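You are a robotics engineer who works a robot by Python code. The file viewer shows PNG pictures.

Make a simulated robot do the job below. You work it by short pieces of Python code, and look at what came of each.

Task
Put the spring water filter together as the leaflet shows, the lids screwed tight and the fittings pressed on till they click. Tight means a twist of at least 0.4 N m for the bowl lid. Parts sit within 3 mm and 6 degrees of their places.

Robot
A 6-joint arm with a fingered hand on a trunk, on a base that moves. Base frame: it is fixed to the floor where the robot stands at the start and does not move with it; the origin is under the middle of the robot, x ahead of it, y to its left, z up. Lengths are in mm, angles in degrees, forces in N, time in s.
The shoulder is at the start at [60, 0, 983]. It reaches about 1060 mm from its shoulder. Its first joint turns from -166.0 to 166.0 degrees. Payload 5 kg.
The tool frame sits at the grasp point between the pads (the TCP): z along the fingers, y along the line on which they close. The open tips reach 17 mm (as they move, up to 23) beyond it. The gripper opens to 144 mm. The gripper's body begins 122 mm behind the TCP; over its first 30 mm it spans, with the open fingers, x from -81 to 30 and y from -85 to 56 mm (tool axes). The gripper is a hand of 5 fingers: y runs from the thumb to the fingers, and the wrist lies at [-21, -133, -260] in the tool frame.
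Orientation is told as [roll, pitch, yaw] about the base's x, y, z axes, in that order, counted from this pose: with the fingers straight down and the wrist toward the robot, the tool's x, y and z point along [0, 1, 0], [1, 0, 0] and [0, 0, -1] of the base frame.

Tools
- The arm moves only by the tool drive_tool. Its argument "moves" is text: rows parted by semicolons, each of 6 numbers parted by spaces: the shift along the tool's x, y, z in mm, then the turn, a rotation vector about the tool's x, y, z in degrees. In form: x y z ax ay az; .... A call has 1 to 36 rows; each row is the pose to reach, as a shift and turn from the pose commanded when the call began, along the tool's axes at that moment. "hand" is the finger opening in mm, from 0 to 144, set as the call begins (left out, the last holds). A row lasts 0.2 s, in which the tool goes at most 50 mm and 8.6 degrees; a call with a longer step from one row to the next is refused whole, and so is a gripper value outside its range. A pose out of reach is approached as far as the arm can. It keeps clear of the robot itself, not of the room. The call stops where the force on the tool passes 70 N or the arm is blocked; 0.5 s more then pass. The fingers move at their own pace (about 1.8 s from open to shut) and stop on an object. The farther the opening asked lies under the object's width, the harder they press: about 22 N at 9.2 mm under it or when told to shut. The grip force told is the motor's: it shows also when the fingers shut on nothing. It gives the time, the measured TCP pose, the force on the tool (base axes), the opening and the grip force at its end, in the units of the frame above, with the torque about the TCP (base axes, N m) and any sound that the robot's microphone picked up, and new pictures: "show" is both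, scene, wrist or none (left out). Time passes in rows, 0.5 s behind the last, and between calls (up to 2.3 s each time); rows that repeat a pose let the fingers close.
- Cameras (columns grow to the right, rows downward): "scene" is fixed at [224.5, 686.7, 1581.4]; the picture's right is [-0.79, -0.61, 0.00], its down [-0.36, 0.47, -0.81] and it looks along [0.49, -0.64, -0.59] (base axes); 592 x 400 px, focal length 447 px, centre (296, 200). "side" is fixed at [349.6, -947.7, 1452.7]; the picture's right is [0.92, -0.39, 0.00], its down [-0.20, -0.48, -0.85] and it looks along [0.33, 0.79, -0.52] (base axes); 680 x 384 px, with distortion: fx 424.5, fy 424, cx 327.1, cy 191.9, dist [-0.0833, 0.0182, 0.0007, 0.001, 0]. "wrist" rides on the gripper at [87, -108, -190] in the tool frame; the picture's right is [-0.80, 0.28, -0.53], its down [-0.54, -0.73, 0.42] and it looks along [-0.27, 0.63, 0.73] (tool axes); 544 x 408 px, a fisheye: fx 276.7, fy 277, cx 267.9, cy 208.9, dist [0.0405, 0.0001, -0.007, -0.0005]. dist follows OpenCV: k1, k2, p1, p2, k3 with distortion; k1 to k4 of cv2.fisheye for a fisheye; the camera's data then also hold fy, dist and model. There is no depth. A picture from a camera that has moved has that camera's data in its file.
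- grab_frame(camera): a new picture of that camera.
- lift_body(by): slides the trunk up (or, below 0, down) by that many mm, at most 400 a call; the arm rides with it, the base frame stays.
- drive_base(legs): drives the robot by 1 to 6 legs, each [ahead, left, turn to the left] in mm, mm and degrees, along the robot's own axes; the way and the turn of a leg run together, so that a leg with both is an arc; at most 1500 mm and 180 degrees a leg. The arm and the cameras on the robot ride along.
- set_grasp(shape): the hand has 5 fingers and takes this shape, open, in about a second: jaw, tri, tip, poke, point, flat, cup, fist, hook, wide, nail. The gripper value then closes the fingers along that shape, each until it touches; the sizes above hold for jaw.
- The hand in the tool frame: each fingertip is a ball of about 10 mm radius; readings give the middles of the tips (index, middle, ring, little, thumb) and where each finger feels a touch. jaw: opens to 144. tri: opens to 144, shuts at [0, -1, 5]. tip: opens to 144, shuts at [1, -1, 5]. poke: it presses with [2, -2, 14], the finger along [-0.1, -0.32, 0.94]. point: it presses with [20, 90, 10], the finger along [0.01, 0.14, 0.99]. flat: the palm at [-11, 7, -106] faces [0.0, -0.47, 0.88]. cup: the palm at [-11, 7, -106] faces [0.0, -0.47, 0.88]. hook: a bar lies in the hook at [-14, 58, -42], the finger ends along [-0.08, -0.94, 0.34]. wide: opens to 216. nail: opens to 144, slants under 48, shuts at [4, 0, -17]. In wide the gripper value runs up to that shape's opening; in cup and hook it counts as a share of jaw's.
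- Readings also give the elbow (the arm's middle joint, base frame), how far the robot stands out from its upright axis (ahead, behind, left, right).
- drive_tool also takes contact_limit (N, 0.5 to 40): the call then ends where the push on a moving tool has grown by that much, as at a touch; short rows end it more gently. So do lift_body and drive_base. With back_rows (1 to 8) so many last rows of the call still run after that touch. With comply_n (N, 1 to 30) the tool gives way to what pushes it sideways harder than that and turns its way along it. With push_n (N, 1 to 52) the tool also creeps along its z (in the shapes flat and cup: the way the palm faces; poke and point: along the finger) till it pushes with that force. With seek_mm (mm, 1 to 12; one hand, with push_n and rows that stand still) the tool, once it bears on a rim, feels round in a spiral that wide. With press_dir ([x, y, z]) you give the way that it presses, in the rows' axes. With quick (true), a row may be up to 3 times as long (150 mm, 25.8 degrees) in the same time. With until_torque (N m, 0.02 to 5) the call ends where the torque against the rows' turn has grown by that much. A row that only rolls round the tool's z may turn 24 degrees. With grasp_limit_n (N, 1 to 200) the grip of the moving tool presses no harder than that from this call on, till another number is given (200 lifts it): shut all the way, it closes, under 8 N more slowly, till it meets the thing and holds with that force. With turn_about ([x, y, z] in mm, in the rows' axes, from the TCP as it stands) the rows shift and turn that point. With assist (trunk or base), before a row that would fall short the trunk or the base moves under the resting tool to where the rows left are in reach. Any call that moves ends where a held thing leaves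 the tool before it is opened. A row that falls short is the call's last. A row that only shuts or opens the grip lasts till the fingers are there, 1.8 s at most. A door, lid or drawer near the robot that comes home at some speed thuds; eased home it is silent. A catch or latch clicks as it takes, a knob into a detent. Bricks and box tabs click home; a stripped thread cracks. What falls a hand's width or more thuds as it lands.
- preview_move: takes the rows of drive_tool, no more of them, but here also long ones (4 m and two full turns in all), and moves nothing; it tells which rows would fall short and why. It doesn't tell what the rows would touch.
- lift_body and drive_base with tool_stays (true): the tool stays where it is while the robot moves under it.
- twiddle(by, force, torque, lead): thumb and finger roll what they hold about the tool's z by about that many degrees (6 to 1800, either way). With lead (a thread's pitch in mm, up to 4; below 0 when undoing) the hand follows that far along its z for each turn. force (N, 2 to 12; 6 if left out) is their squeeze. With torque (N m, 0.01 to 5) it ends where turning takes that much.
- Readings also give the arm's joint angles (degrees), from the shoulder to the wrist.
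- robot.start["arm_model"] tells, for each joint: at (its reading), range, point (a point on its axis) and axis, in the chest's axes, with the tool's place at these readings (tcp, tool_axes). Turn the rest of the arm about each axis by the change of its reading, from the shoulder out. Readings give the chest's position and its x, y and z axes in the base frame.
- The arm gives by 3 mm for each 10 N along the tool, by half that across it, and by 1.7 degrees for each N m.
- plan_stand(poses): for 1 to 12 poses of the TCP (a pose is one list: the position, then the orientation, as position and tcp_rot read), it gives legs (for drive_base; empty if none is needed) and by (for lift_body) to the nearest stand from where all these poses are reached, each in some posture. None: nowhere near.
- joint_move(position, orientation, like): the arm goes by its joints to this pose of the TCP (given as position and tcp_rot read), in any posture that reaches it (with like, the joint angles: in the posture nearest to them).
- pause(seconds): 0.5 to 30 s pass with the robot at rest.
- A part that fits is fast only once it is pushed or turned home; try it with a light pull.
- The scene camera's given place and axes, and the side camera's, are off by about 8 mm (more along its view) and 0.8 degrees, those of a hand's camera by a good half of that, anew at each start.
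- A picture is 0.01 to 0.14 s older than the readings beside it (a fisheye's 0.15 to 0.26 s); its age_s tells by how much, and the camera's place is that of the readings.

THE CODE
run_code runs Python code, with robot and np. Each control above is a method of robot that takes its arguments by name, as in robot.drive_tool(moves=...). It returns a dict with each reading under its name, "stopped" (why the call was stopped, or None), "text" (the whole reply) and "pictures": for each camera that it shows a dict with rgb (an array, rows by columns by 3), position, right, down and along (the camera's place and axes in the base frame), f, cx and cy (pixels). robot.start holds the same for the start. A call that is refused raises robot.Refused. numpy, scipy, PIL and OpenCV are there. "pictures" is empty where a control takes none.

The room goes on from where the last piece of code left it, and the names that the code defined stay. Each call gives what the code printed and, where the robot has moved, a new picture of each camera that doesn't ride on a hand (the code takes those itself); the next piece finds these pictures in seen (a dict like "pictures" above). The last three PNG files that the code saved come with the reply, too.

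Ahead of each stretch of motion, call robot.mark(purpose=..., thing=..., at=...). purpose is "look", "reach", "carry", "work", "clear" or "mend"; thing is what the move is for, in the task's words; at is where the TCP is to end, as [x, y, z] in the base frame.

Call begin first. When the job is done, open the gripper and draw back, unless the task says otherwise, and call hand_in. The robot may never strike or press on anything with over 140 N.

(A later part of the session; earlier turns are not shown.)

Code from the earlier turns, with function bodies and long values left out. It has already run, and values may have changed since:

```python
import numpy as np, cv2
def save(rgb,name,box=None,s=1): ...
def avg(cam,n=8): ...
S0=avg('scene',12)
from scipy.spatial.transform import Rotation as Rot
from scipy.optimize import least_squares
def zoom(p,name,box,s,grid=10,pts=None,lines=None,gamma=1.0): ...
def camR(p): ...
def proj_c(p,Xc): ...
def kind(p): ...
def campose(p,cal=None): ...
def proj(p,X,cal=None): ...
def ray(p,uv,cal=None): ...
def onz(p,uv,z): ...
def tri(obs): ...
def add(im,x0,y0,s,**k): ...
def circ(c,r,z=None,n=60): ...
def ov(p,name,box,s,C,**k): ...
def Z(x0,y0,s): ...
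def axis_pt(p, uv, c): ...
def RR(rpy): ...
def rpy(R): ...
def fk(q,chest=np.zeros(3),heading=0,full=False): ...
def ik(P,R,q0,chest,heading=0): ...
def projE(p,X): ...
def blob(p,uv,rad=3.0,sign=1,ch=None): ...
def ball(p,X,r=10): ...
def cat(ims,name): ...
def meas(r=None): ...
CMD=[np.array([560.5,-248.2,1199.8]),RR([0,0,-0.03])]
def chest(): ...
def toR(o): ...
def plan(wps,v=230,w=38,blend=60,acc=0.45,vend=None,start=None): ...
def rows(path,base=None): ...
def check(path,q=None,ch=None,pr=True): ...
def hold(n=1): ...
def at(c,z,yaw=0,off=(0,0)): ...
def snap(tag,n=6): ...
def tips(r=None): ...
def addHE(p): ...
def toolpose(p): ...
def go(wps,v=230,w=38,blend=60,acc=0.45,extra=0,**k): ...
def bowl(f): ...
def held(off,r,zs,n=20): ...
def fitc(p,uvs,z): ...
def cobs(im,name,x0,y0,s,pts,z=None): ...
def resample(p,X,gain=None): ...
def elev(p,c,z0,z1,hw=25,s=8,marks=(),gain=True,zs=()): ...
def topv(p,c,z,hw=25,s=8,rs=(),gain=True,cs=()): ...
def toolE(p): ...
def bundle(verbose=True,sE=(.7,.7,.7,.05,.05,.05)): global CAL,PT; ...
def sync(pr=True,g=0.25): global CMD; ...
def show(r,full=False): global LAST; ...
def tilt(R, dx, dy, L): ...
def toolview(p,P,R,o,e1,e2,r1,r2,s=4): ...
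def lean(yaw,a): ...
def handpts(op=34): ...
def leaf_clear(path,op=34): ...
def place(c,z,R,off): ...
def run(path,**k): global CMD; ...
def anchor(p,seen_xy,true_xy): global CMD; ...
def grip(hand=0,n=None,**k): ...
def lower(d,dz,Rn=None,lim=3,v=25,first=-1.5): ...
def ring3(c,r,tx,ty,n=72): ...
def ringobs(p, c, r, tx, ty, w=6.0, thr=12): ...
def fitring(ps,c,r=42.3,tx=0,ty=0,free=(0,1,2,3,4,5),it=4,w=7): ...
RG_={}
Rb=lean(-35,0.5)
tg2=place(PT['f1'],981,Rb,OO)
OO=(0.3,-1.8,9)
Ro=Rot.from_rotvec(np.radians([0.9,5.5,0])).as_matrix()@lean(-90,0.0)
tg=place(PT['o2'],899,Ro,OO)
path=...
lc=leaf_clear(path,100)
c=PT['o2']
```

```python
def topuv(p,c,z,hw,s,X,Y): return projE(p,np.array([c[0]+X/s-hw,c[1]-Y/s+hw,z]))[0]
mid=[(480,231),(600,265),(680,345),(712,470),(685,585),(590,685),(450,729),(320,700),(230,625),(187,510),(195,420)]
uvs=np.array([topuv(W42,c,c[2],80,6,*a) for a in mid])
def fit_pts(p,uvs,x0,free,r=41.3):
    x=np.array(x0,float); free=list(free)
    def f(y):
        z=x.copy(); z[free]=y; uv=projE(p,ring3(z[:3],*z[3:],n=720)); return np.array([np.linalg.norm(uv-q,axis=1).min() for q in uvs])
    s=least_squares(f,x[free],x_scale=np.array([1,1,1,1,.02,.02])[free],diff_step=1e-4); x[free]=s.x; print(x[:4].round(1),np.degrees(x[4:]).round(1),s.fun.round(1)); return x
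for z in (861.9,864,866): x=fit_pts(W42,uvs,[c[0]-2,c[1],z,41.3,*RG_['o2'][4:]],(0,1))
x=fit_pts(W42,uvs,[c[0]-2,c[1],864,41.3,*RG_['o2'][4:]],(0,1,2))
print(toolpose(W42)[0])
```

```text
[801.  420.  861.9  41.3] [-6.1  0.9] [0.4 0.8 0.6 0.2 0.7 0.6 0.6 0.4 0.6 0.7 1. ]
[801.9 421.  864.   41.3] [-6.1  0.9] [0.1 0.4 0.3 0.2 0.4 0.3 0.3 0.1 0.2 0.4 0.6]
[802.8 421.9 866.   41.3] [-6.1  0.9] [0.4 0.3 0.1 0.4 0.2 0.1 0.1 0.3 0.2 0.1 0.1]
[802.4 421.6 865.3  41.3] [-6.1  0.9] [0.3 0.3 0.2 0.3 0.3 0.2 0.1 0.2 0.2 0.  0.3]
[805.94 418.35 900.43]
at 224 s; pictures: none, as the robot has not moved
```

```python
anchor(W42,(802.2,421.3),PT['o2'])
r=go([((tg[0],tg[1],893),Ro,3),((tg[0],tg[1],868),Ro)],v=25,acc=0.2,contact_limit=2.5,hand=98)
r=grip(0,n=6,grasp_limit_n=6)
snap(43)
cat([topv(W43,c,c[2]+2,70,6,(38.5,44)),elev(S43,c,840,930,75,6,(44,))],'a.png')
```

```text
anchor [808.6 416.9 900. ] was [805.6 418.1 899.4]
STOP stopped in row 8: the force on the tool changed by as much as was asked; the commanded pose now lies on the row's line, as far along as the tool got | t=225.8 position=[802.9, 418.9, 874.4] tcp_rot=[-5.5, 0.7, -90.1] contact_f=[-0.1, 0.7, 1.8] wrist_tor=[-0.09, -0.01, -0.02] opening=98.4 grip_forc=0.0 {'touch': [[17.5, 63.1, 16.9], None, None, None, None], 'stopped in row 8': "the force on the tool changed by as much as was asked; the commanded pose now lies on the row's line, as far along as the tool got"}
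    cmd [805.4 417.9 874.3] [ -5.5    0.9  -90.04] | cam-cmd [-3.5  1.8  0. ] [-0.16  0.07  0.09] read-cmd [-2.5  1.   0.1]
ok | t=227.8 position=[803.8, 418.4, 875.5] tcp_rot=[-5.6, 0.9, -90.0] contact_f=[-0.2, 0.1, 2.3] wrist_tor=[-0.01, 0.01, -0.02] opening=79.7 grip_forc=5.1 {'mean force': [0.02, -0.06, 2.02], 'touch': [[14.8, 44.9, 11.6], [-9.8, 40.7, 9.5], None, None, [1.5, -44.6, 9.3]]}
    tips [[13.4, 49.8, 6.2], [-11.9, 48.1, 4.8], [-35.0, -8.0, -88.4], [-52.0, -8.7, -97.3], [0.4, -52.0, 3.8]]
at 228 s; pictures: scene, side, a.png
```

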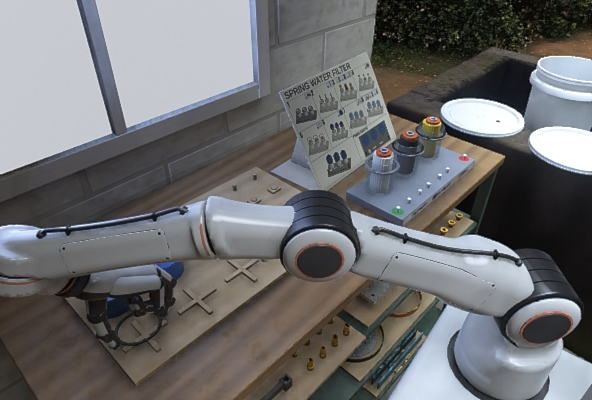

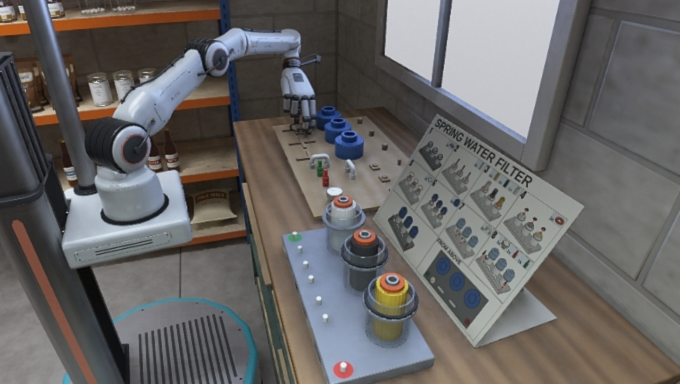

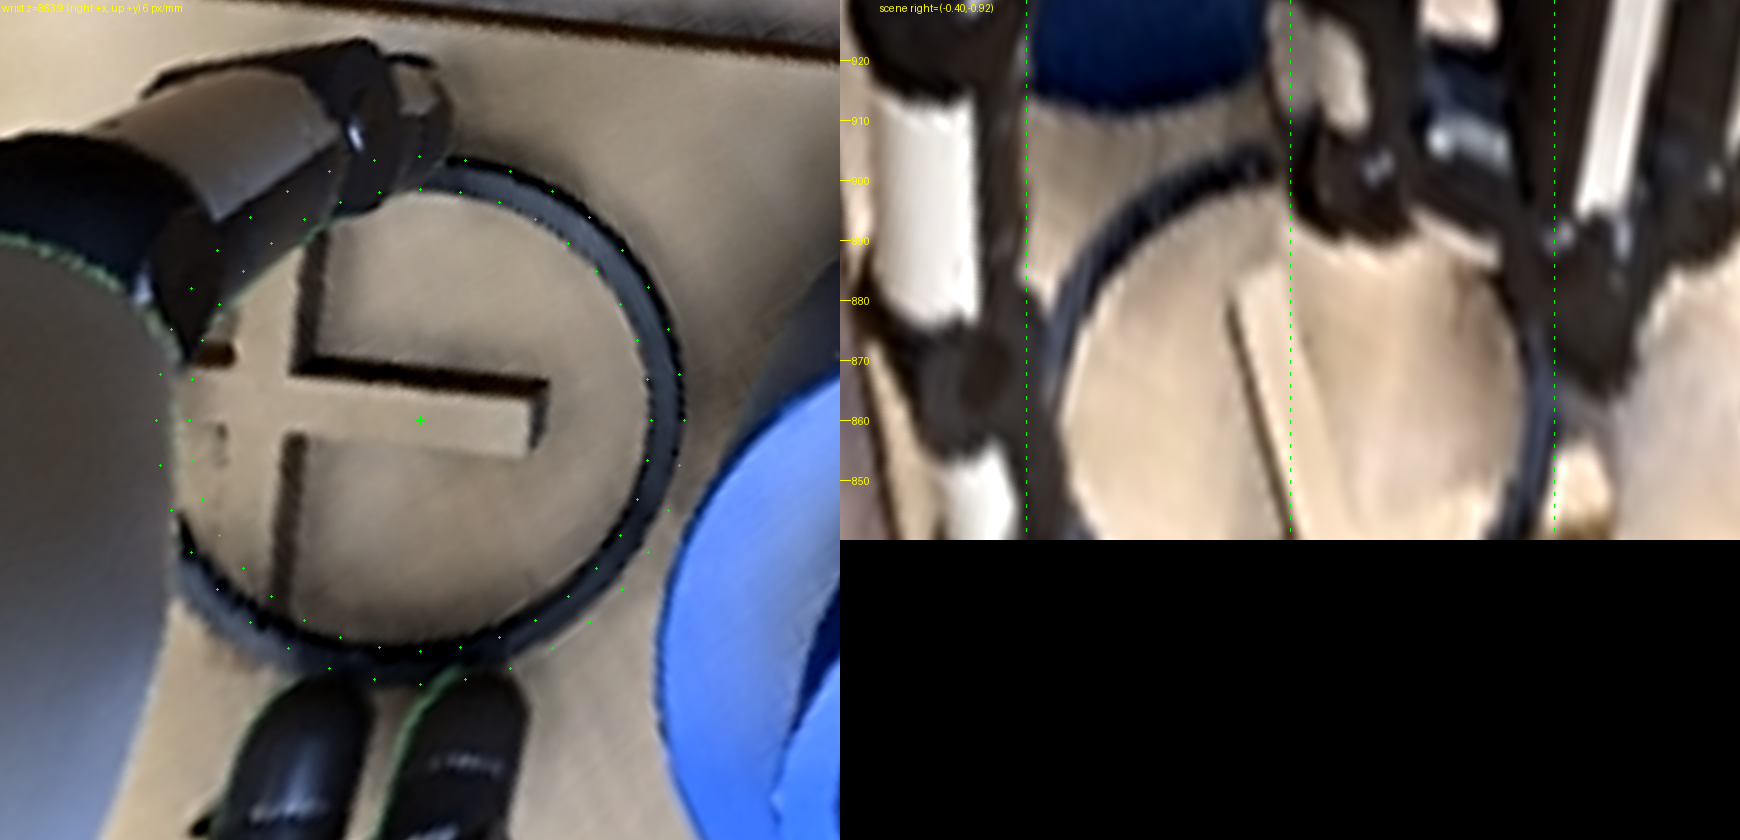

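```python
robot.mark(purpose='carry',thing='third O-ring',at=[664,-269,958])
P=CMD[0]
r=go([(P+[0,0,22],Ro)],v=35,acc=0.4)
print(r['fingertips'])
snap(44)
P,R=CMD
cat([topv(W44,c,P[2]-10,70,6,(38.5,44)),elev(S44,c,840,930,75,6,(44,))],'a.png')
```

```text
STOP stopped in row 5: the held thing left the tool; the commanded pose is now the measured one | t=229.2 position=[803.2, 420.0, 887.7] tcp_rot=[-5.7, 0.8, -89.9] contact_f=[-0.6, 0.3, 0.4] wrist_tor=[0.01, 0.0, -0.01] opening=51.7 grip_forc=0.1 {'stopped in row 5': 'the held thing left the tool; the commanded pose is now the measured one'}
    cmd [804.7 418.3 887.8] [ -5.51   0.88 -90.03] | cam-cmd [-2.6  1.2  0.3] [0.05 0.11 0.09] read-cmd [-1.5  1.7 -0.1]
[[12.1, 35.6, 6.3], [-11.3, 35.8, 6.6], [-36.4, -9.4, -78.7], [-51.2, -12.5, -87.1], [-0.3, -38.2, 5.3]]
at 230 s; pictures: scene, side, a.png
```

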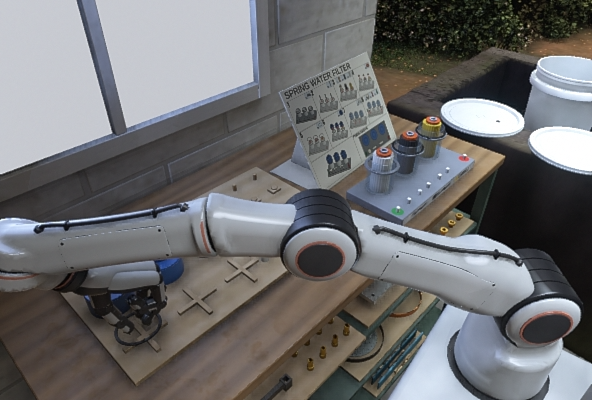

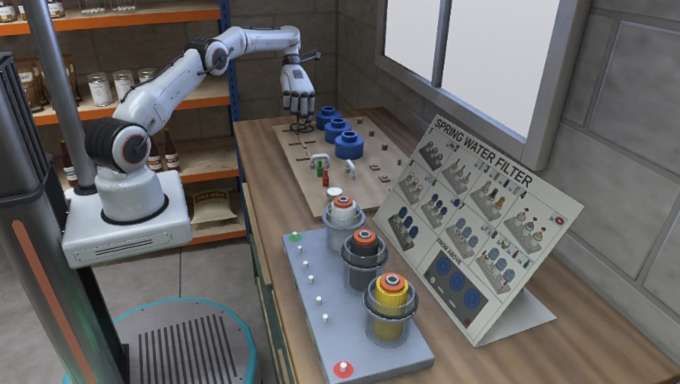

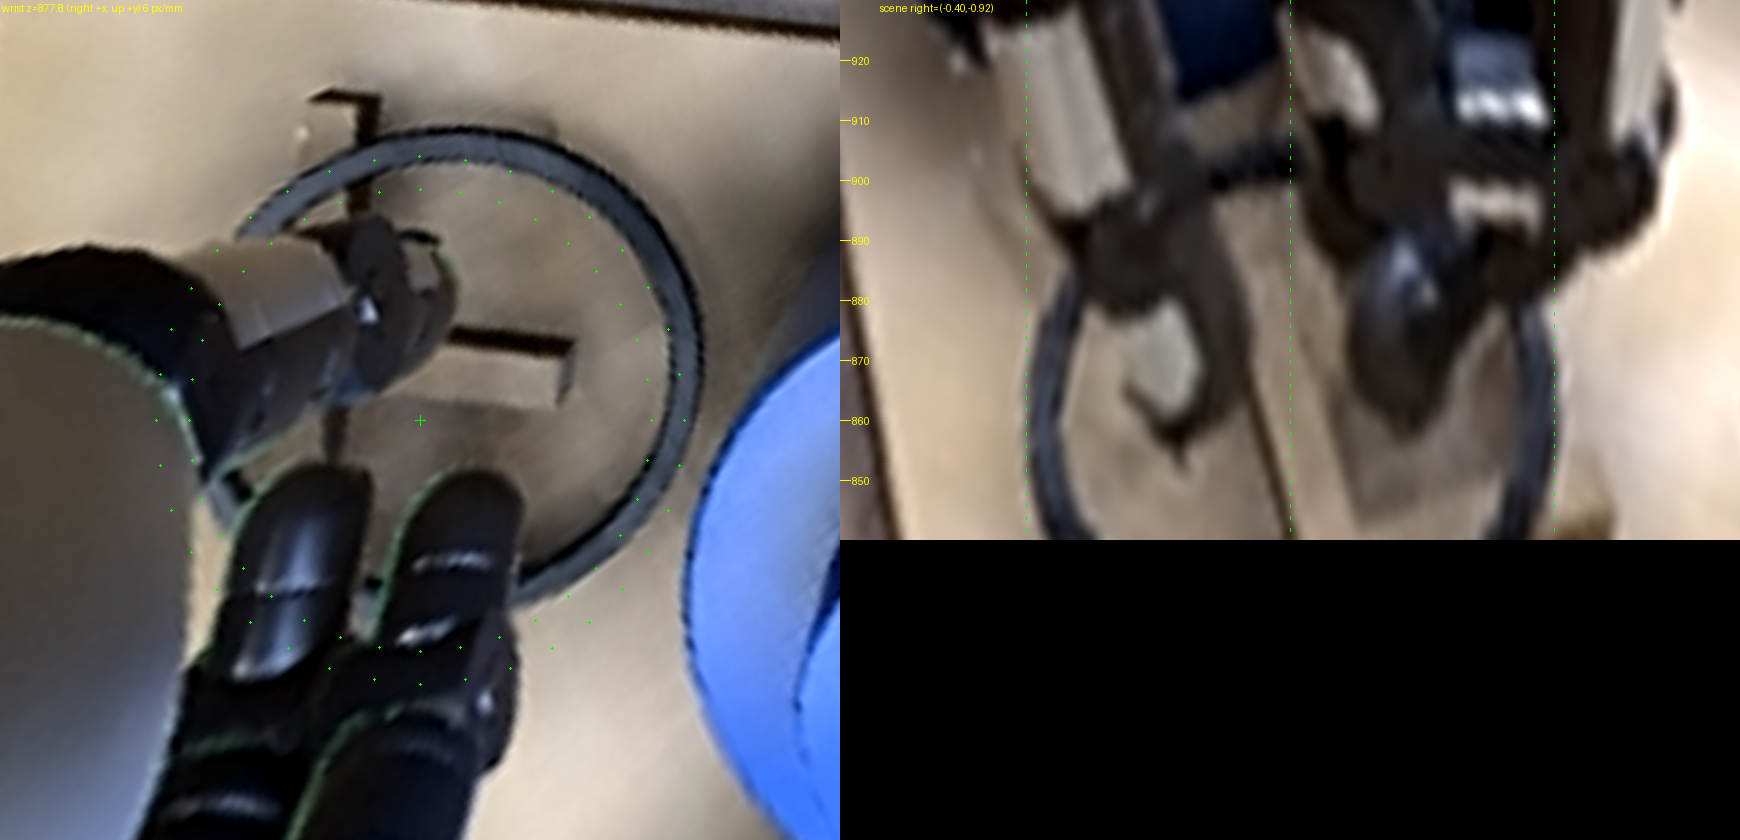

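```python
x=fitring([S44,W44,D44],(803,421,863),41.3,-0.1,0.01,free=(0,1,2,4,5))
cat([topv(S0,(780,423),861.7,60,7),topv(W35,(780,423),861.7,60,7)],'a.png')
cat([topv(W42,(780,423),864,60,7),topv(W44,(780,423),863,60,7)],'b.png')
print(toolpose(W44)[0],toolpose(W42)[0])
```

```text
ring [803.4 421.  863.2  41.3] slope deg [-7.5  3.3] [49, 49, 38] med res 0.39
[802.06 419.47 888.13] [805.98 418.34 900.42]
at 230 s; pictures: a.png, b.png
```

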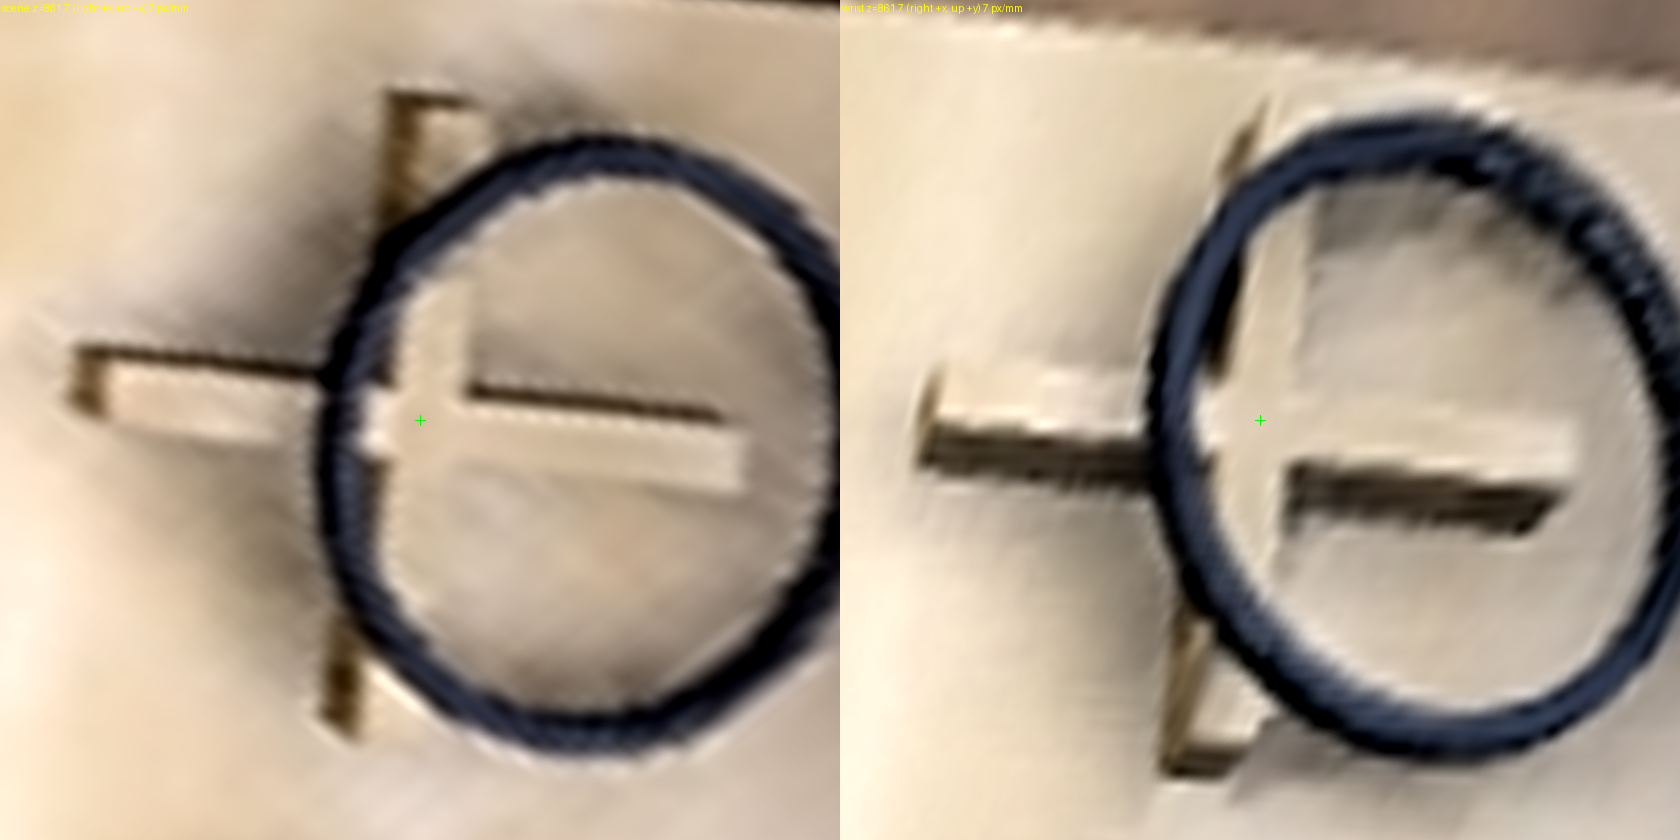

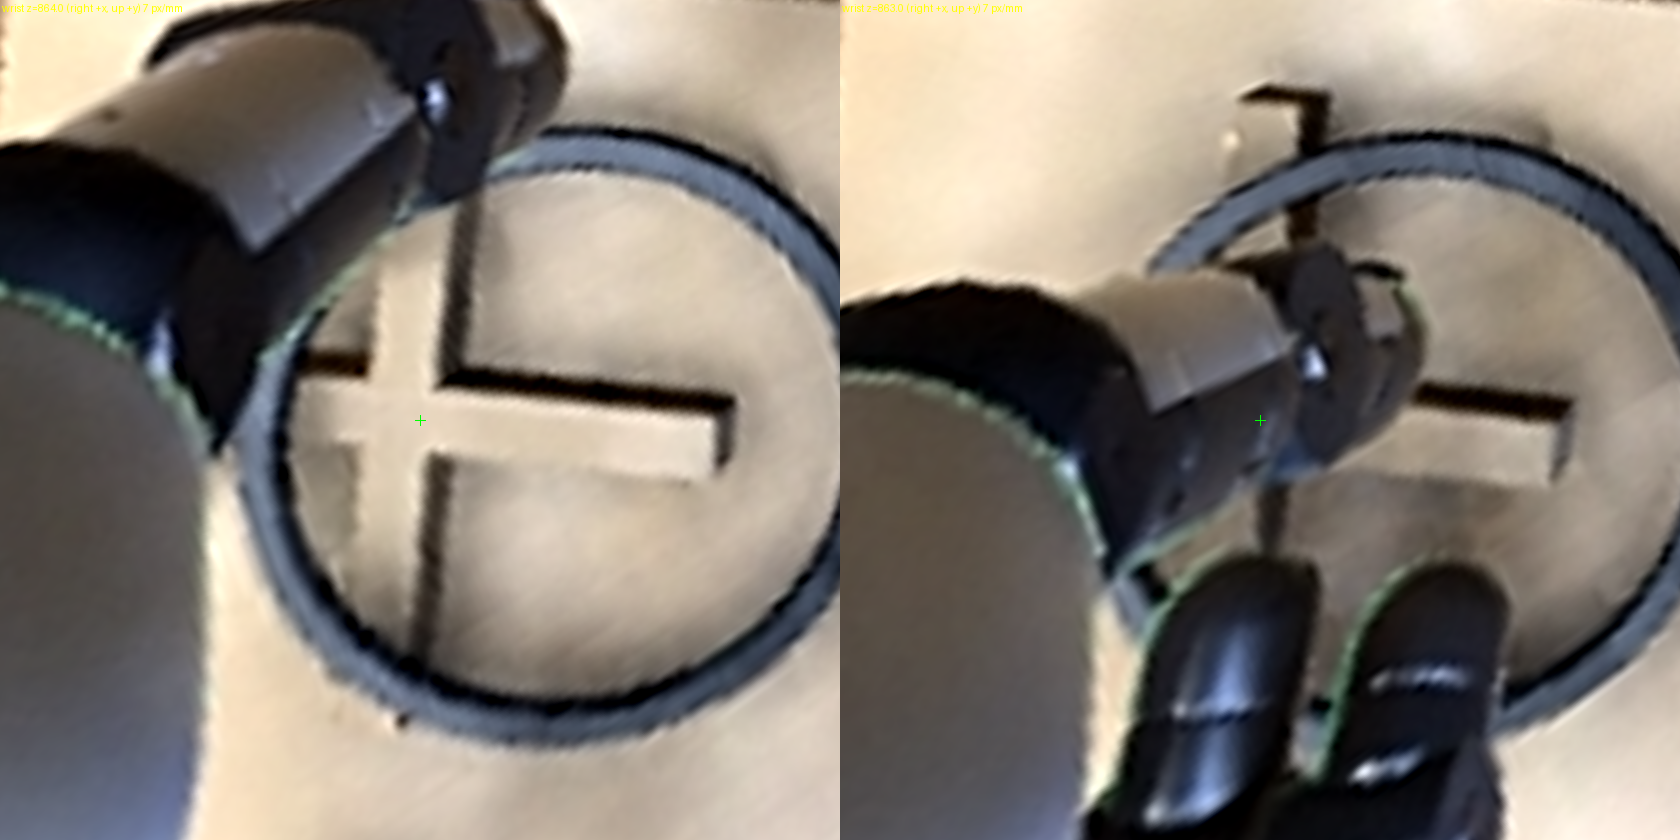

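```python
XC=np.array([780.3,422.3]); ux=np.array([np.cos(np.radians(-6)),np.sin(np.radians(-6))])
Rh=lean(-6,3)
nail=np.array([0,-13,17.5])
p0=np.array([*(XC-ux*3.5),0])-Rh@nail*[1,1,0]
robot.mark(purpose='mend',thing='third O-ring',at=[p0[0]-33,p0[1]+3,881])
path=plan([(CMD[0]+[0,0,18],None,8),((p0[0],p0[1],905),None,8),((p0[0],p0[1],895),Rh)],v=100,w=36)
path=plan([(CMD[0]+[-3,0,15],lean(-80,0),8),((p0[0],p0[1],897),Rh)],v=100,w=36)
check(path); print([(p.round(0).tolist()) for p,_ in path])
r=run(path,hand=0,grasp_limit_n=8); sync(); print(r['fingertips'])
snap(45)
cat([elev(S45,XC,835,925,60,7,(41,)),topv(W45,XC,862.5,60,7)],'a.png')
```

```text
rows 15 err 0.0 maxstep [ 1.  6.  0.  9.  4. 10.  6.] min q5 41 min q3 37 end [-39.  22.   0. 103. -62.  41.  73.]
[[804.0, 419.0, 890.0], [803.0, 419.0, 895.0], [800.0, 419.0, 900.0], [799.0, 419.0, 900.0], [798.0, 419.0, 900.0], [796.0, 420.0, 900.0], [795.0, 420.0, 900.0], [794.0, 420.0, 900.0], [794.0, 420.0, 899.0], [793.0, 421.0, 899.0], [792.0, 421.0, 898.0], [791.0, 421.0, 898.0], [790.0, 421.0, 897.0], [789.0, 421.0, 897.0], [789.0, 421.0, 897.0]]
ok | t=233.9 position=[788.0, 421.7, 896.0] tcp_rot=[-0.2, -3.3, -6.0] contact_f=[-0.3, 0.1, -0.4] wrist_tor=[0.02, -0.02, -0.02] opening=0.2 grip_forc=8.3 {}
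    cmd [788.8 421.4 897. ] [-0. -3. -6.] | cam-cmd [-1.3  0.4  0.2] [-0.28 -0.11 -0.13] read-cmd [-0.8  0.3 -1. ]
[[11.6, 4.2, 4.8], [-13.3, 5.3, 5.0], [-36.1, -6.1, -92.5], [-53.1, -8.1, -100.7], [-0.1, -7.8, 4.0]]
at 234 s; pictures: scene, side, a.png
```

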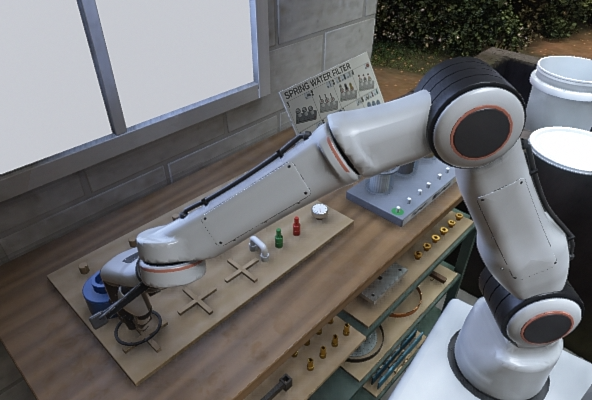

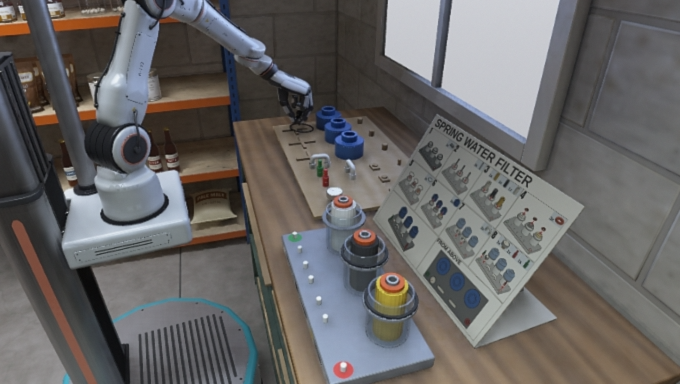

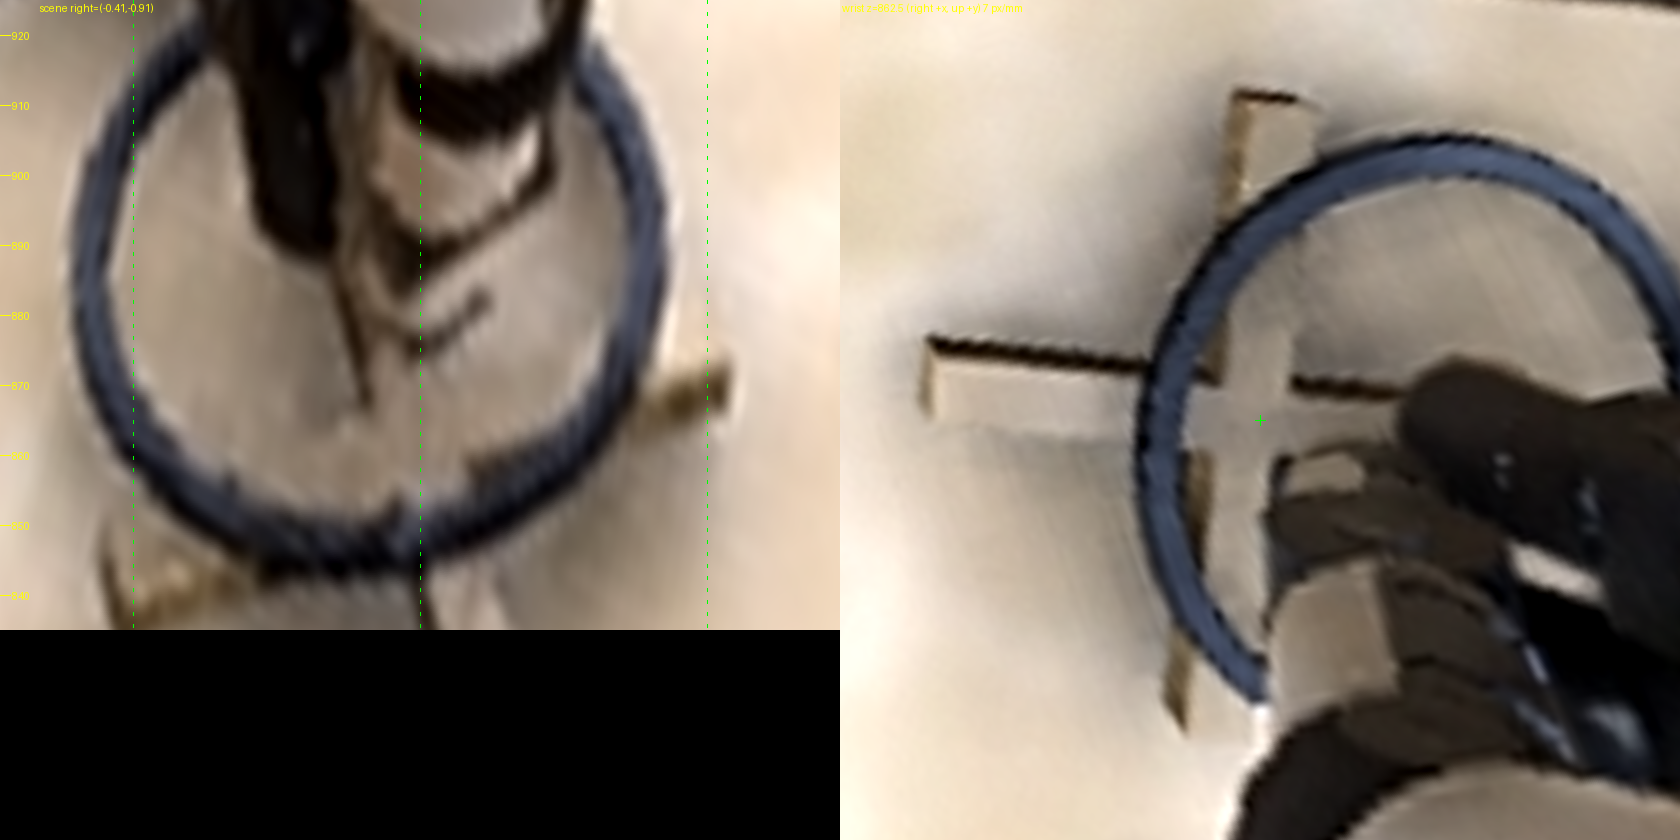

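```python
P=CMD[0].copy()
r=go([(P+[0,0,-21],Rh)],v=20,acc=0.2,contact_limit=2)
print(r.get('touch'))
snap(46)
cat([elev(S46,XC,835,925,60,7,(41,)),topv(W46,XC,862.5,60,7)],'a.png')
```

```text
STOP stopped in row 7: the force on the tool changed by as much as was asked; the commanded pose now lies on the row's line, as far along as the tool got | t=235.7 position=[788.8, 421.2, 882.2] tcp_rot=[-0.1, -3.1, -6.2] contact_f=[0.1, 0.7, 1.0] wrist_tor=[0.02, 0.02, 0.01] opening=0.2 grip_forc=7.3 {'stopped in row 7': "the force on the tool changed by as much as was asked; the commanded pose now lies on the row's line, as far along as the tool got"}
    cmd [788.5 421.5 882.2] [-0.03 -3.01 -6.01] | cam-cmd [-0.8 -0.3 -1. ] [-0.17 -0.03 -0.31] read-cmd [ 0.3 -0.3  0. ]
None
at 236 s; pictures: scene, side, a.png
```

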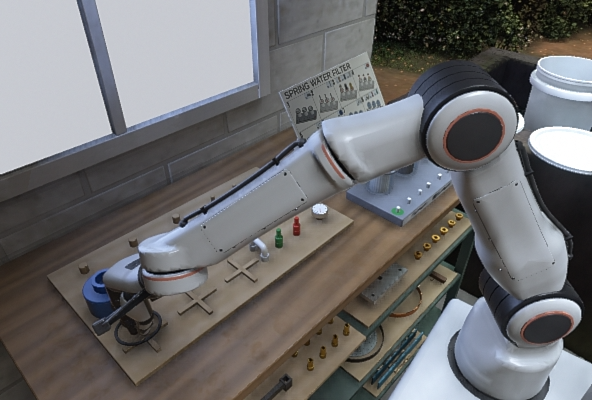

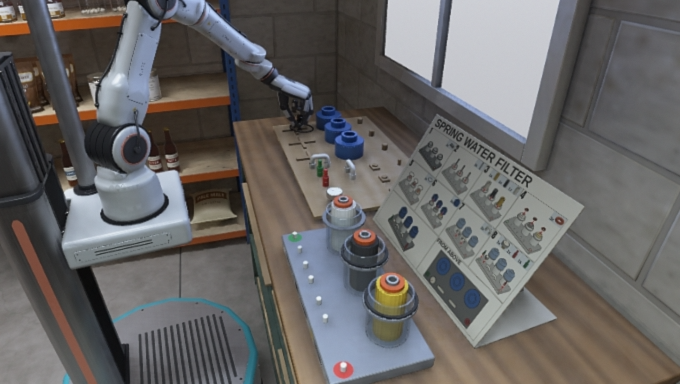

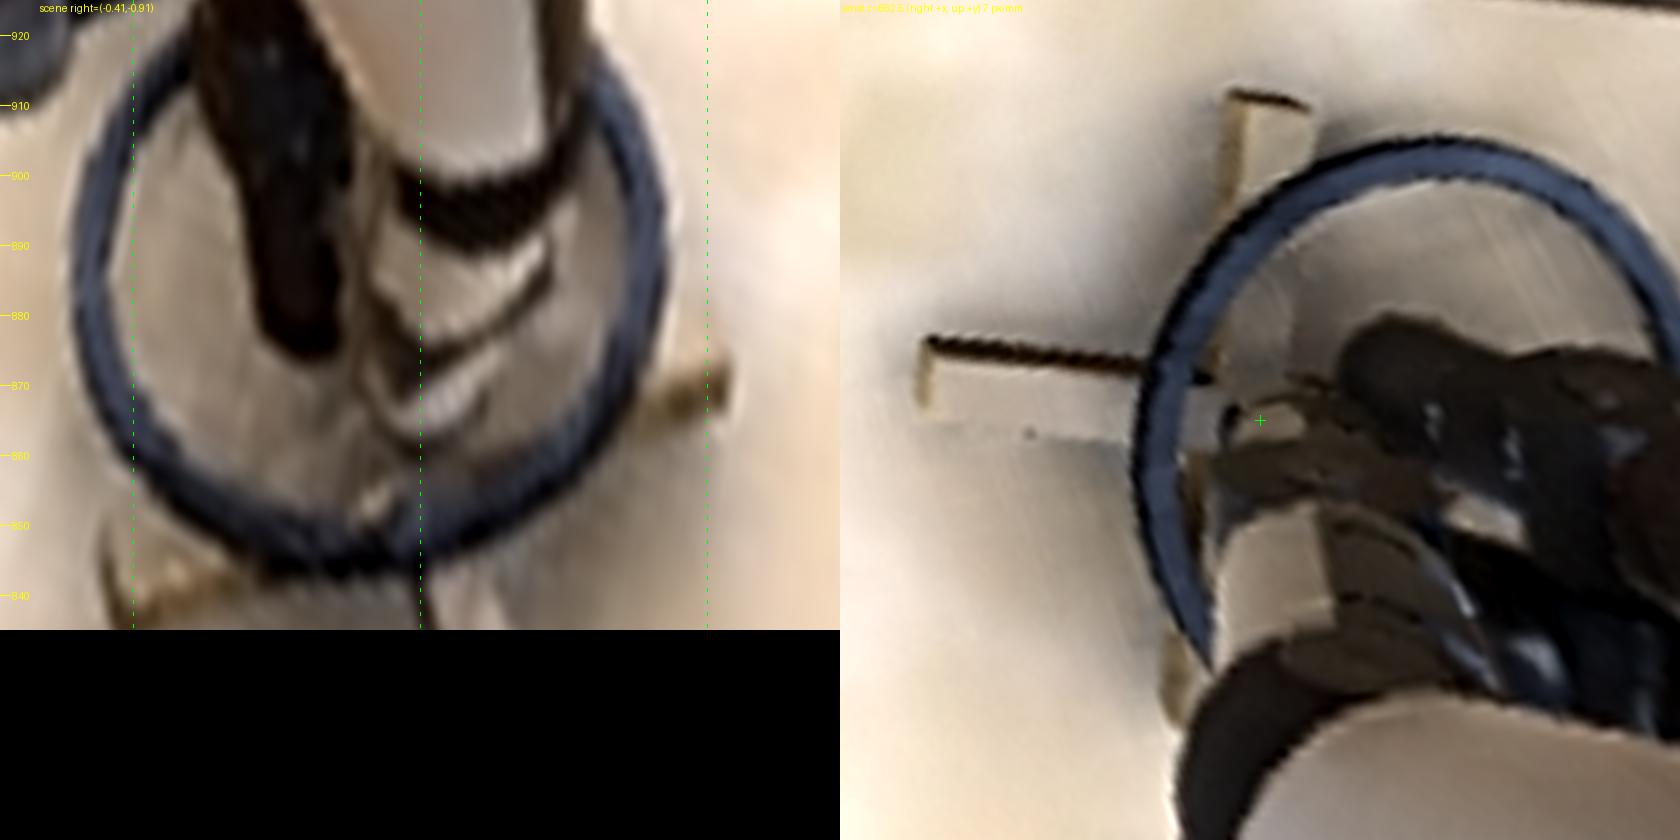

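```python
P=CMD[0].copy(); u3=np.array([*ux,0])
r=go([(P-u3*7+[0,0,1.3],Rh,2),(P-u3*20+[0,0,0.0],Rh,2),(P-u3*31+[0,0,0.0],Rh)],v=20,acc=0.2,contact_limit=4)
snap(47)
x=fitring([S47,W47,D47],(*XC,864.5),41.3,0,0,free=(0,1,2,4,5),w=9)
cat([elev(S47,XC,815,925,60,7,(41,)),topv(W47,XC,865,60,7,(38.5,44))],'a.png')
```

```text
ok | t=237.8 position=[757.1, 426.3, 881.8] tcp_rot=[0.1, -2.8, -5.7] contact_f=[-1.2, -0.1, 0.6] wrist_tor=[0.0, 0.02, 0.03] opening=0.2 grip_forc=7.8 {}
    cmd [757.6 424.7 882.1] [-0. -3. -6.] | cam-cmd [-1.5  0.3  1.5] [0.07 0.14 0.32] read-cmd [-0.5  1.6 -0.3]
ring [781.  424.7 865.4  41.3] slope deg [-4.3  2.1] [53, 45, 29] med res 0.65
at 238 s; pictures: scene, side, a.png
```

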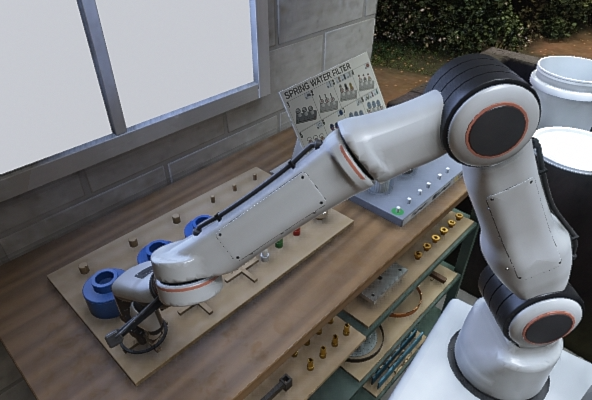

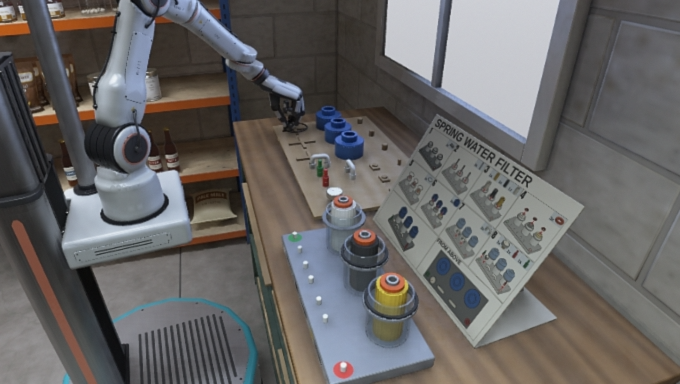

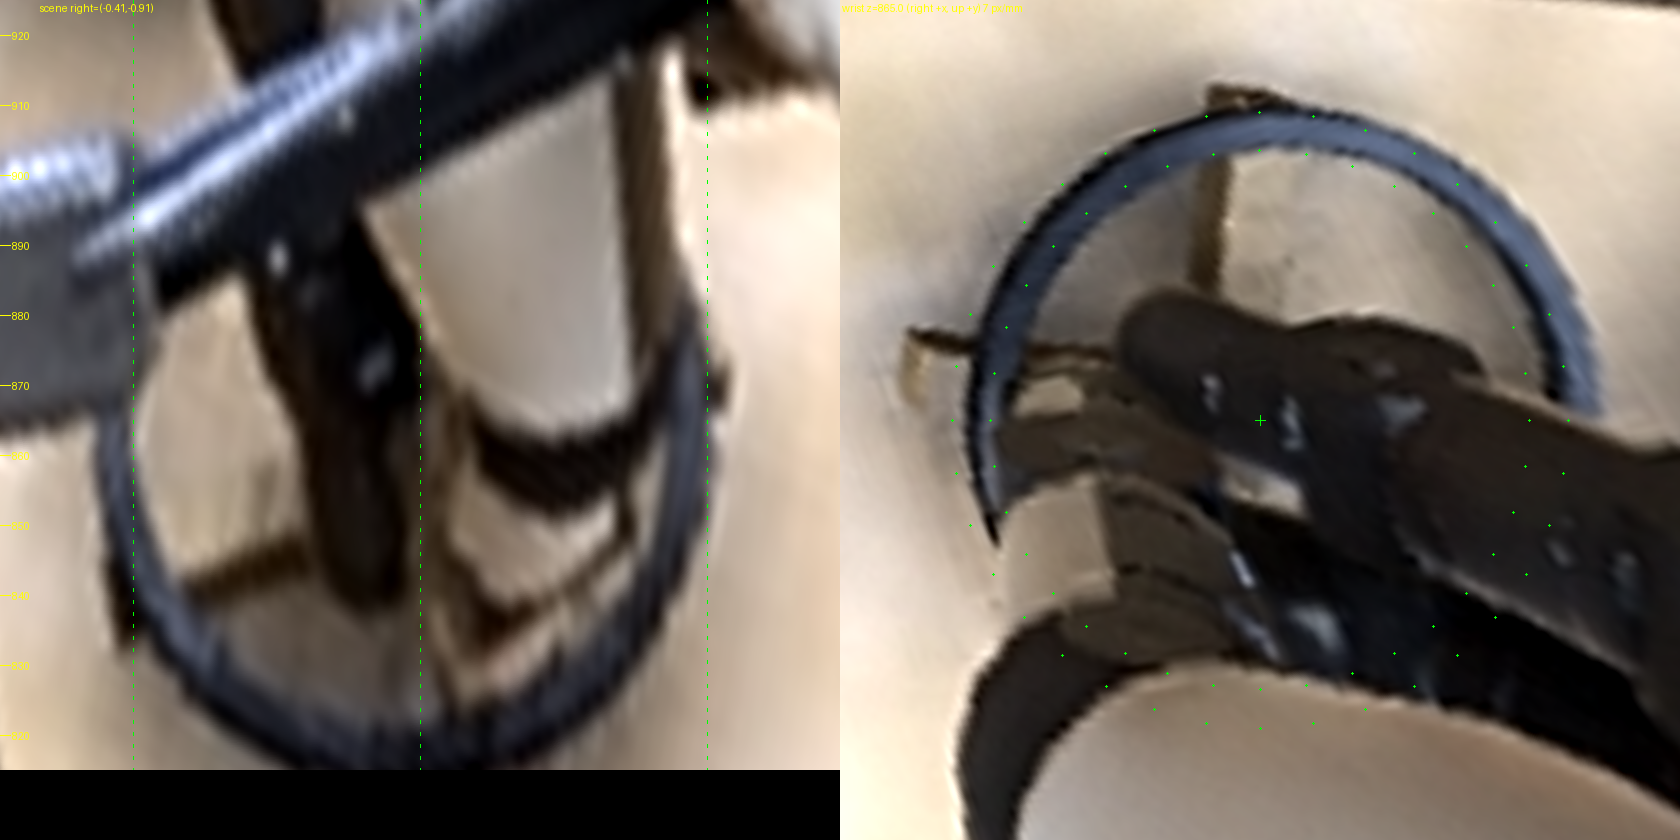

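```python
P=CMD[0].copy()
run(plan([(P-u3*2.8,Rh,0.3),(P+u3*4+[0,0,6],Rh,4),(P+u3*10+[0,0,19],Rh)],v=40,acc=0.15))
OO=(0.3,-1.8,6.5)
Ro=lean(-51,0.5); c=np.array([781.5,422.3,864.5])
tg=place(c,898,Ro,OO)
robot.mark(purpose='reach',thing='third O-ring',at=[tg[0],tg[1],873])
path=plan([(tg,Ro)],v=100,w=32); check(path)
r=run(path,hand=100); sync()
snap(48)
x=fitring([S48,W48,D48],c,41.3,0,0,free=(0,1,2,4,5),w=7)
x=fitring([S48,D48],c,41.3,0,0,free=(0,1,2,4,5),w=7)
cat([topv(W48,c,865,60,7,(38.5,44)),topv(S48,c,864.5,60,7,(38.5,44))],'a.png')
```

```text
ok | t=239.1 position=[767.2, 423.7, 901.1] tcp_rot=[0.1, -2.7, -5.7] contact_f=[0.6, 0.4, 0.0] wrist_tor=[-0.03, -0.05, 0.01] opening=0.2 grip_forc=7.9 {}
rows 10 err 0.0 maxstep [1. 2. 0. 4. 1. 6. 2.] min q5 42 min q3 81 end [-44.  36.   0.  81. -64.  85.  86.]
ok | t=241.3 position=[781.4, 420.5, 897.3] tcp_rot=[0.1, -0.3, -50.8] contact_f=[-0.2, 0.1, 0.2] wrist_tor=[-0.03, -0.06, -0.03] opening=97.6 grip_forc=0.1 {}
    cmd [782.4 420.8 898. ] [ -0.   -0.5 -51. ] | cam-cmd [0.5 0.  0.3] [ 0.19 -0.07  0.22] read-cmd [-1.  -0.3 -0.7]
ring [783.2 423.7 864.9  41.3] slope deg [ 1.  -0.2] [52, 59, 59] med res 0.21
ring [783.2 424.1 864.9  41.3] slope deg [ 0.7 -0.7] [51, 59] med res 0.17
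at 241 s; pictures: scene, side, a.png
```

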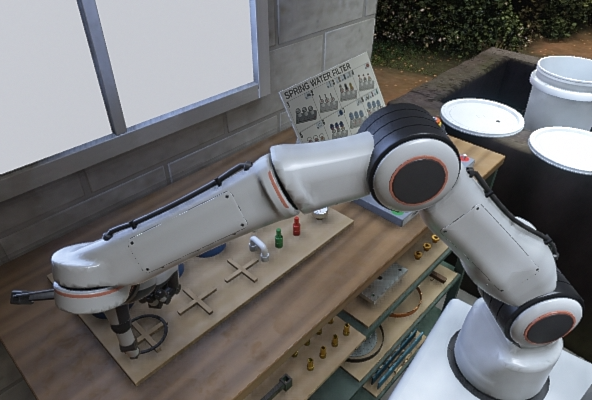

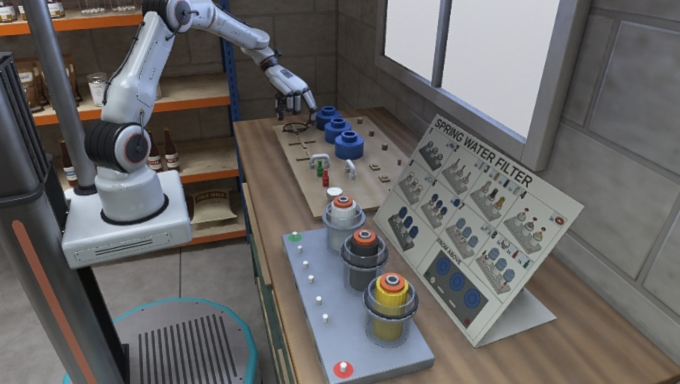

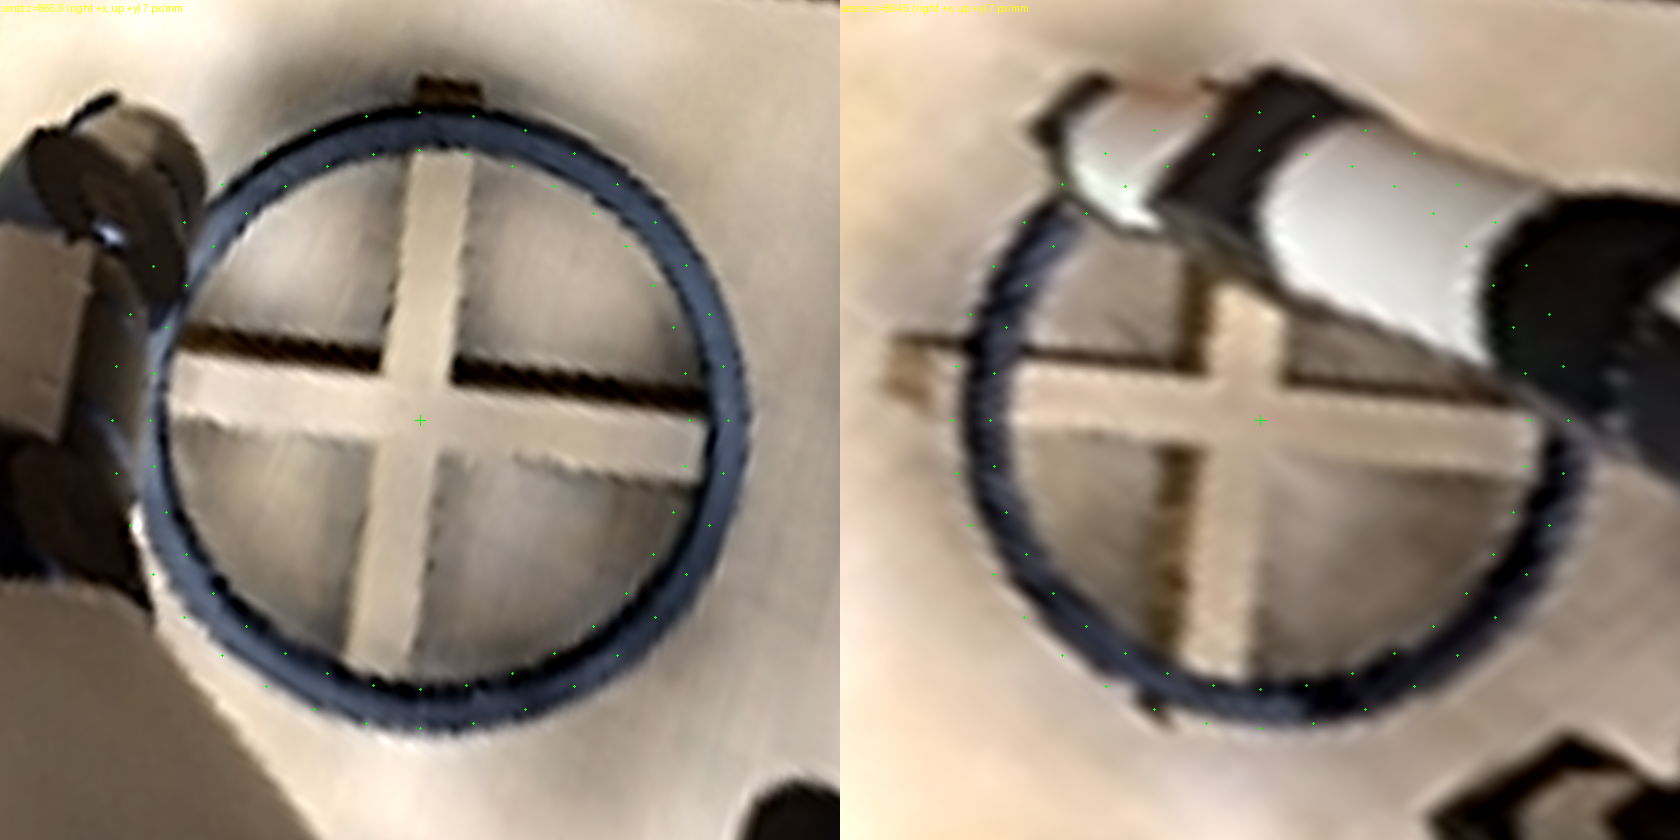

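```python
c=np.array([783.4,423.2,864.5]); anchor(W48,(784.3,422.6),c); tg=place(c,898,Ro,OO)
r=go([((tg[0],tg[1],892),Ro,3),((tg[0],tg[1],868),Ro)],v=25,acc=0.2,contact_limit=3)
r=grip(0,n=5,grasp_limit_n=7)
assert r['opening']>70 and sum(t is not None for t in r['touch'])==3 and max(t[2] for t in r['touch'])<8.5
OO=(0.0,-2.3,6.5)
Rb=lean(-32,0.5)
tg2=place(PT['f0'],981,Rb,OO)
robot.mark(purpose='carry',thing='third O-ring',at=[tg2[0],tg2[1],956])
P=CMD[0]
path=plan([(P+[0,0,100],Ro,60),((710,-20,1030),None,100),((tg2[0],tg2[1],1030),Rb,25),(tg2,Rb)],v=220,acc=0.8)
check(path); lc=leaf_clear(path,90); print(lc.min()); assert lc.min()>14
run(path); sync()
snap(49,10); c=PT['f0']
P,R=CMD; x=fitring([W49,D49],P+R@np.array(OO)-[0,0,1.5],41.3,free=(0,1,2,4,5))
cat([topv(W49,c,x[2],60,5,(38.5,44)),topv(D49,c,x[2],60,5,(38.5,44)),topv(W49,c,942.9,60,5,(46,))],'a.png')
```

```text
anchor [782.  421.4 897.9] was [782.3 420.7 898. ]
STOP stopped in row 8: the force on the tool changed by as much as was asked; the commanded pose now lies on the row's line, as far along as the tool got | t=243.4 position=[784.3, 421.4, 872.9] tcp_rot=[0.1, -0.5, -50.7] contact_f=[-0.3, -0.5, 1.1] wrist_tor=[-0.11, -0.02, -0.05] opening=97.3 grip_forc=0.0 {'touch': [None, [-17.8, 60.4, 17.3], None, None, None], 'stopped in row 8': "the force on the tool changed by as much as was asked; the commanded pose now lies on the row's line, as far along as the tool got"}
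    cmd [784.3 421.7 873. ] [ -0.   -0.5 -51. ] | cam-cmd [-0.2  0.8  0. ] [ 0.08 -0.05  0.15] read-cmd [ 0.  -0.3 -0.1]
ok | t=245.1 position=[784.3, 421.6, 873.2] tcp_rot=[0.2, -0.3, -50.7] contact_f=[1.0, -0.5, 2.2] wrist_tor=[0.05, 0.05, -0.02] opening=82.0 grip_forc=7.1 {'mean force': [-0.08, 0.1, 1.39], 'touch': [[10.8, 43.7, 5.5], [-12.0, 44.8, 7.2], None, None, [-0.5, -45.8, 5.8]]}
    tips [[13.4, 50.9, 5.8], [-12.9, 51.7, 5.5], [-35.2, -8.8, -87.6], [-51.5, -10.0, -95.1], [0.2, -52.6, 4.0]]
Traceback (most recent call last):
  File "code79", line 5, in <module>
    assert r['opening']>70 and sum(t is not None for t in r['touch'])==3 and max(t[2] for t in r['touch'])<8.5
                                                                             ~~~^^^^^^^^^^^^^^^^^^^^^^^^^^
  File "code79", line 5, in <genexpr>
    assert r['opening']>70 and sum(t is not None for t in r['touch'])==3 and max(t[2] for t in r['touch'])<8.5
                                                                                 ~^^^
TypeError: 'NoneType' object is not subscriptable
at 245 s; pictures: scene, side
```

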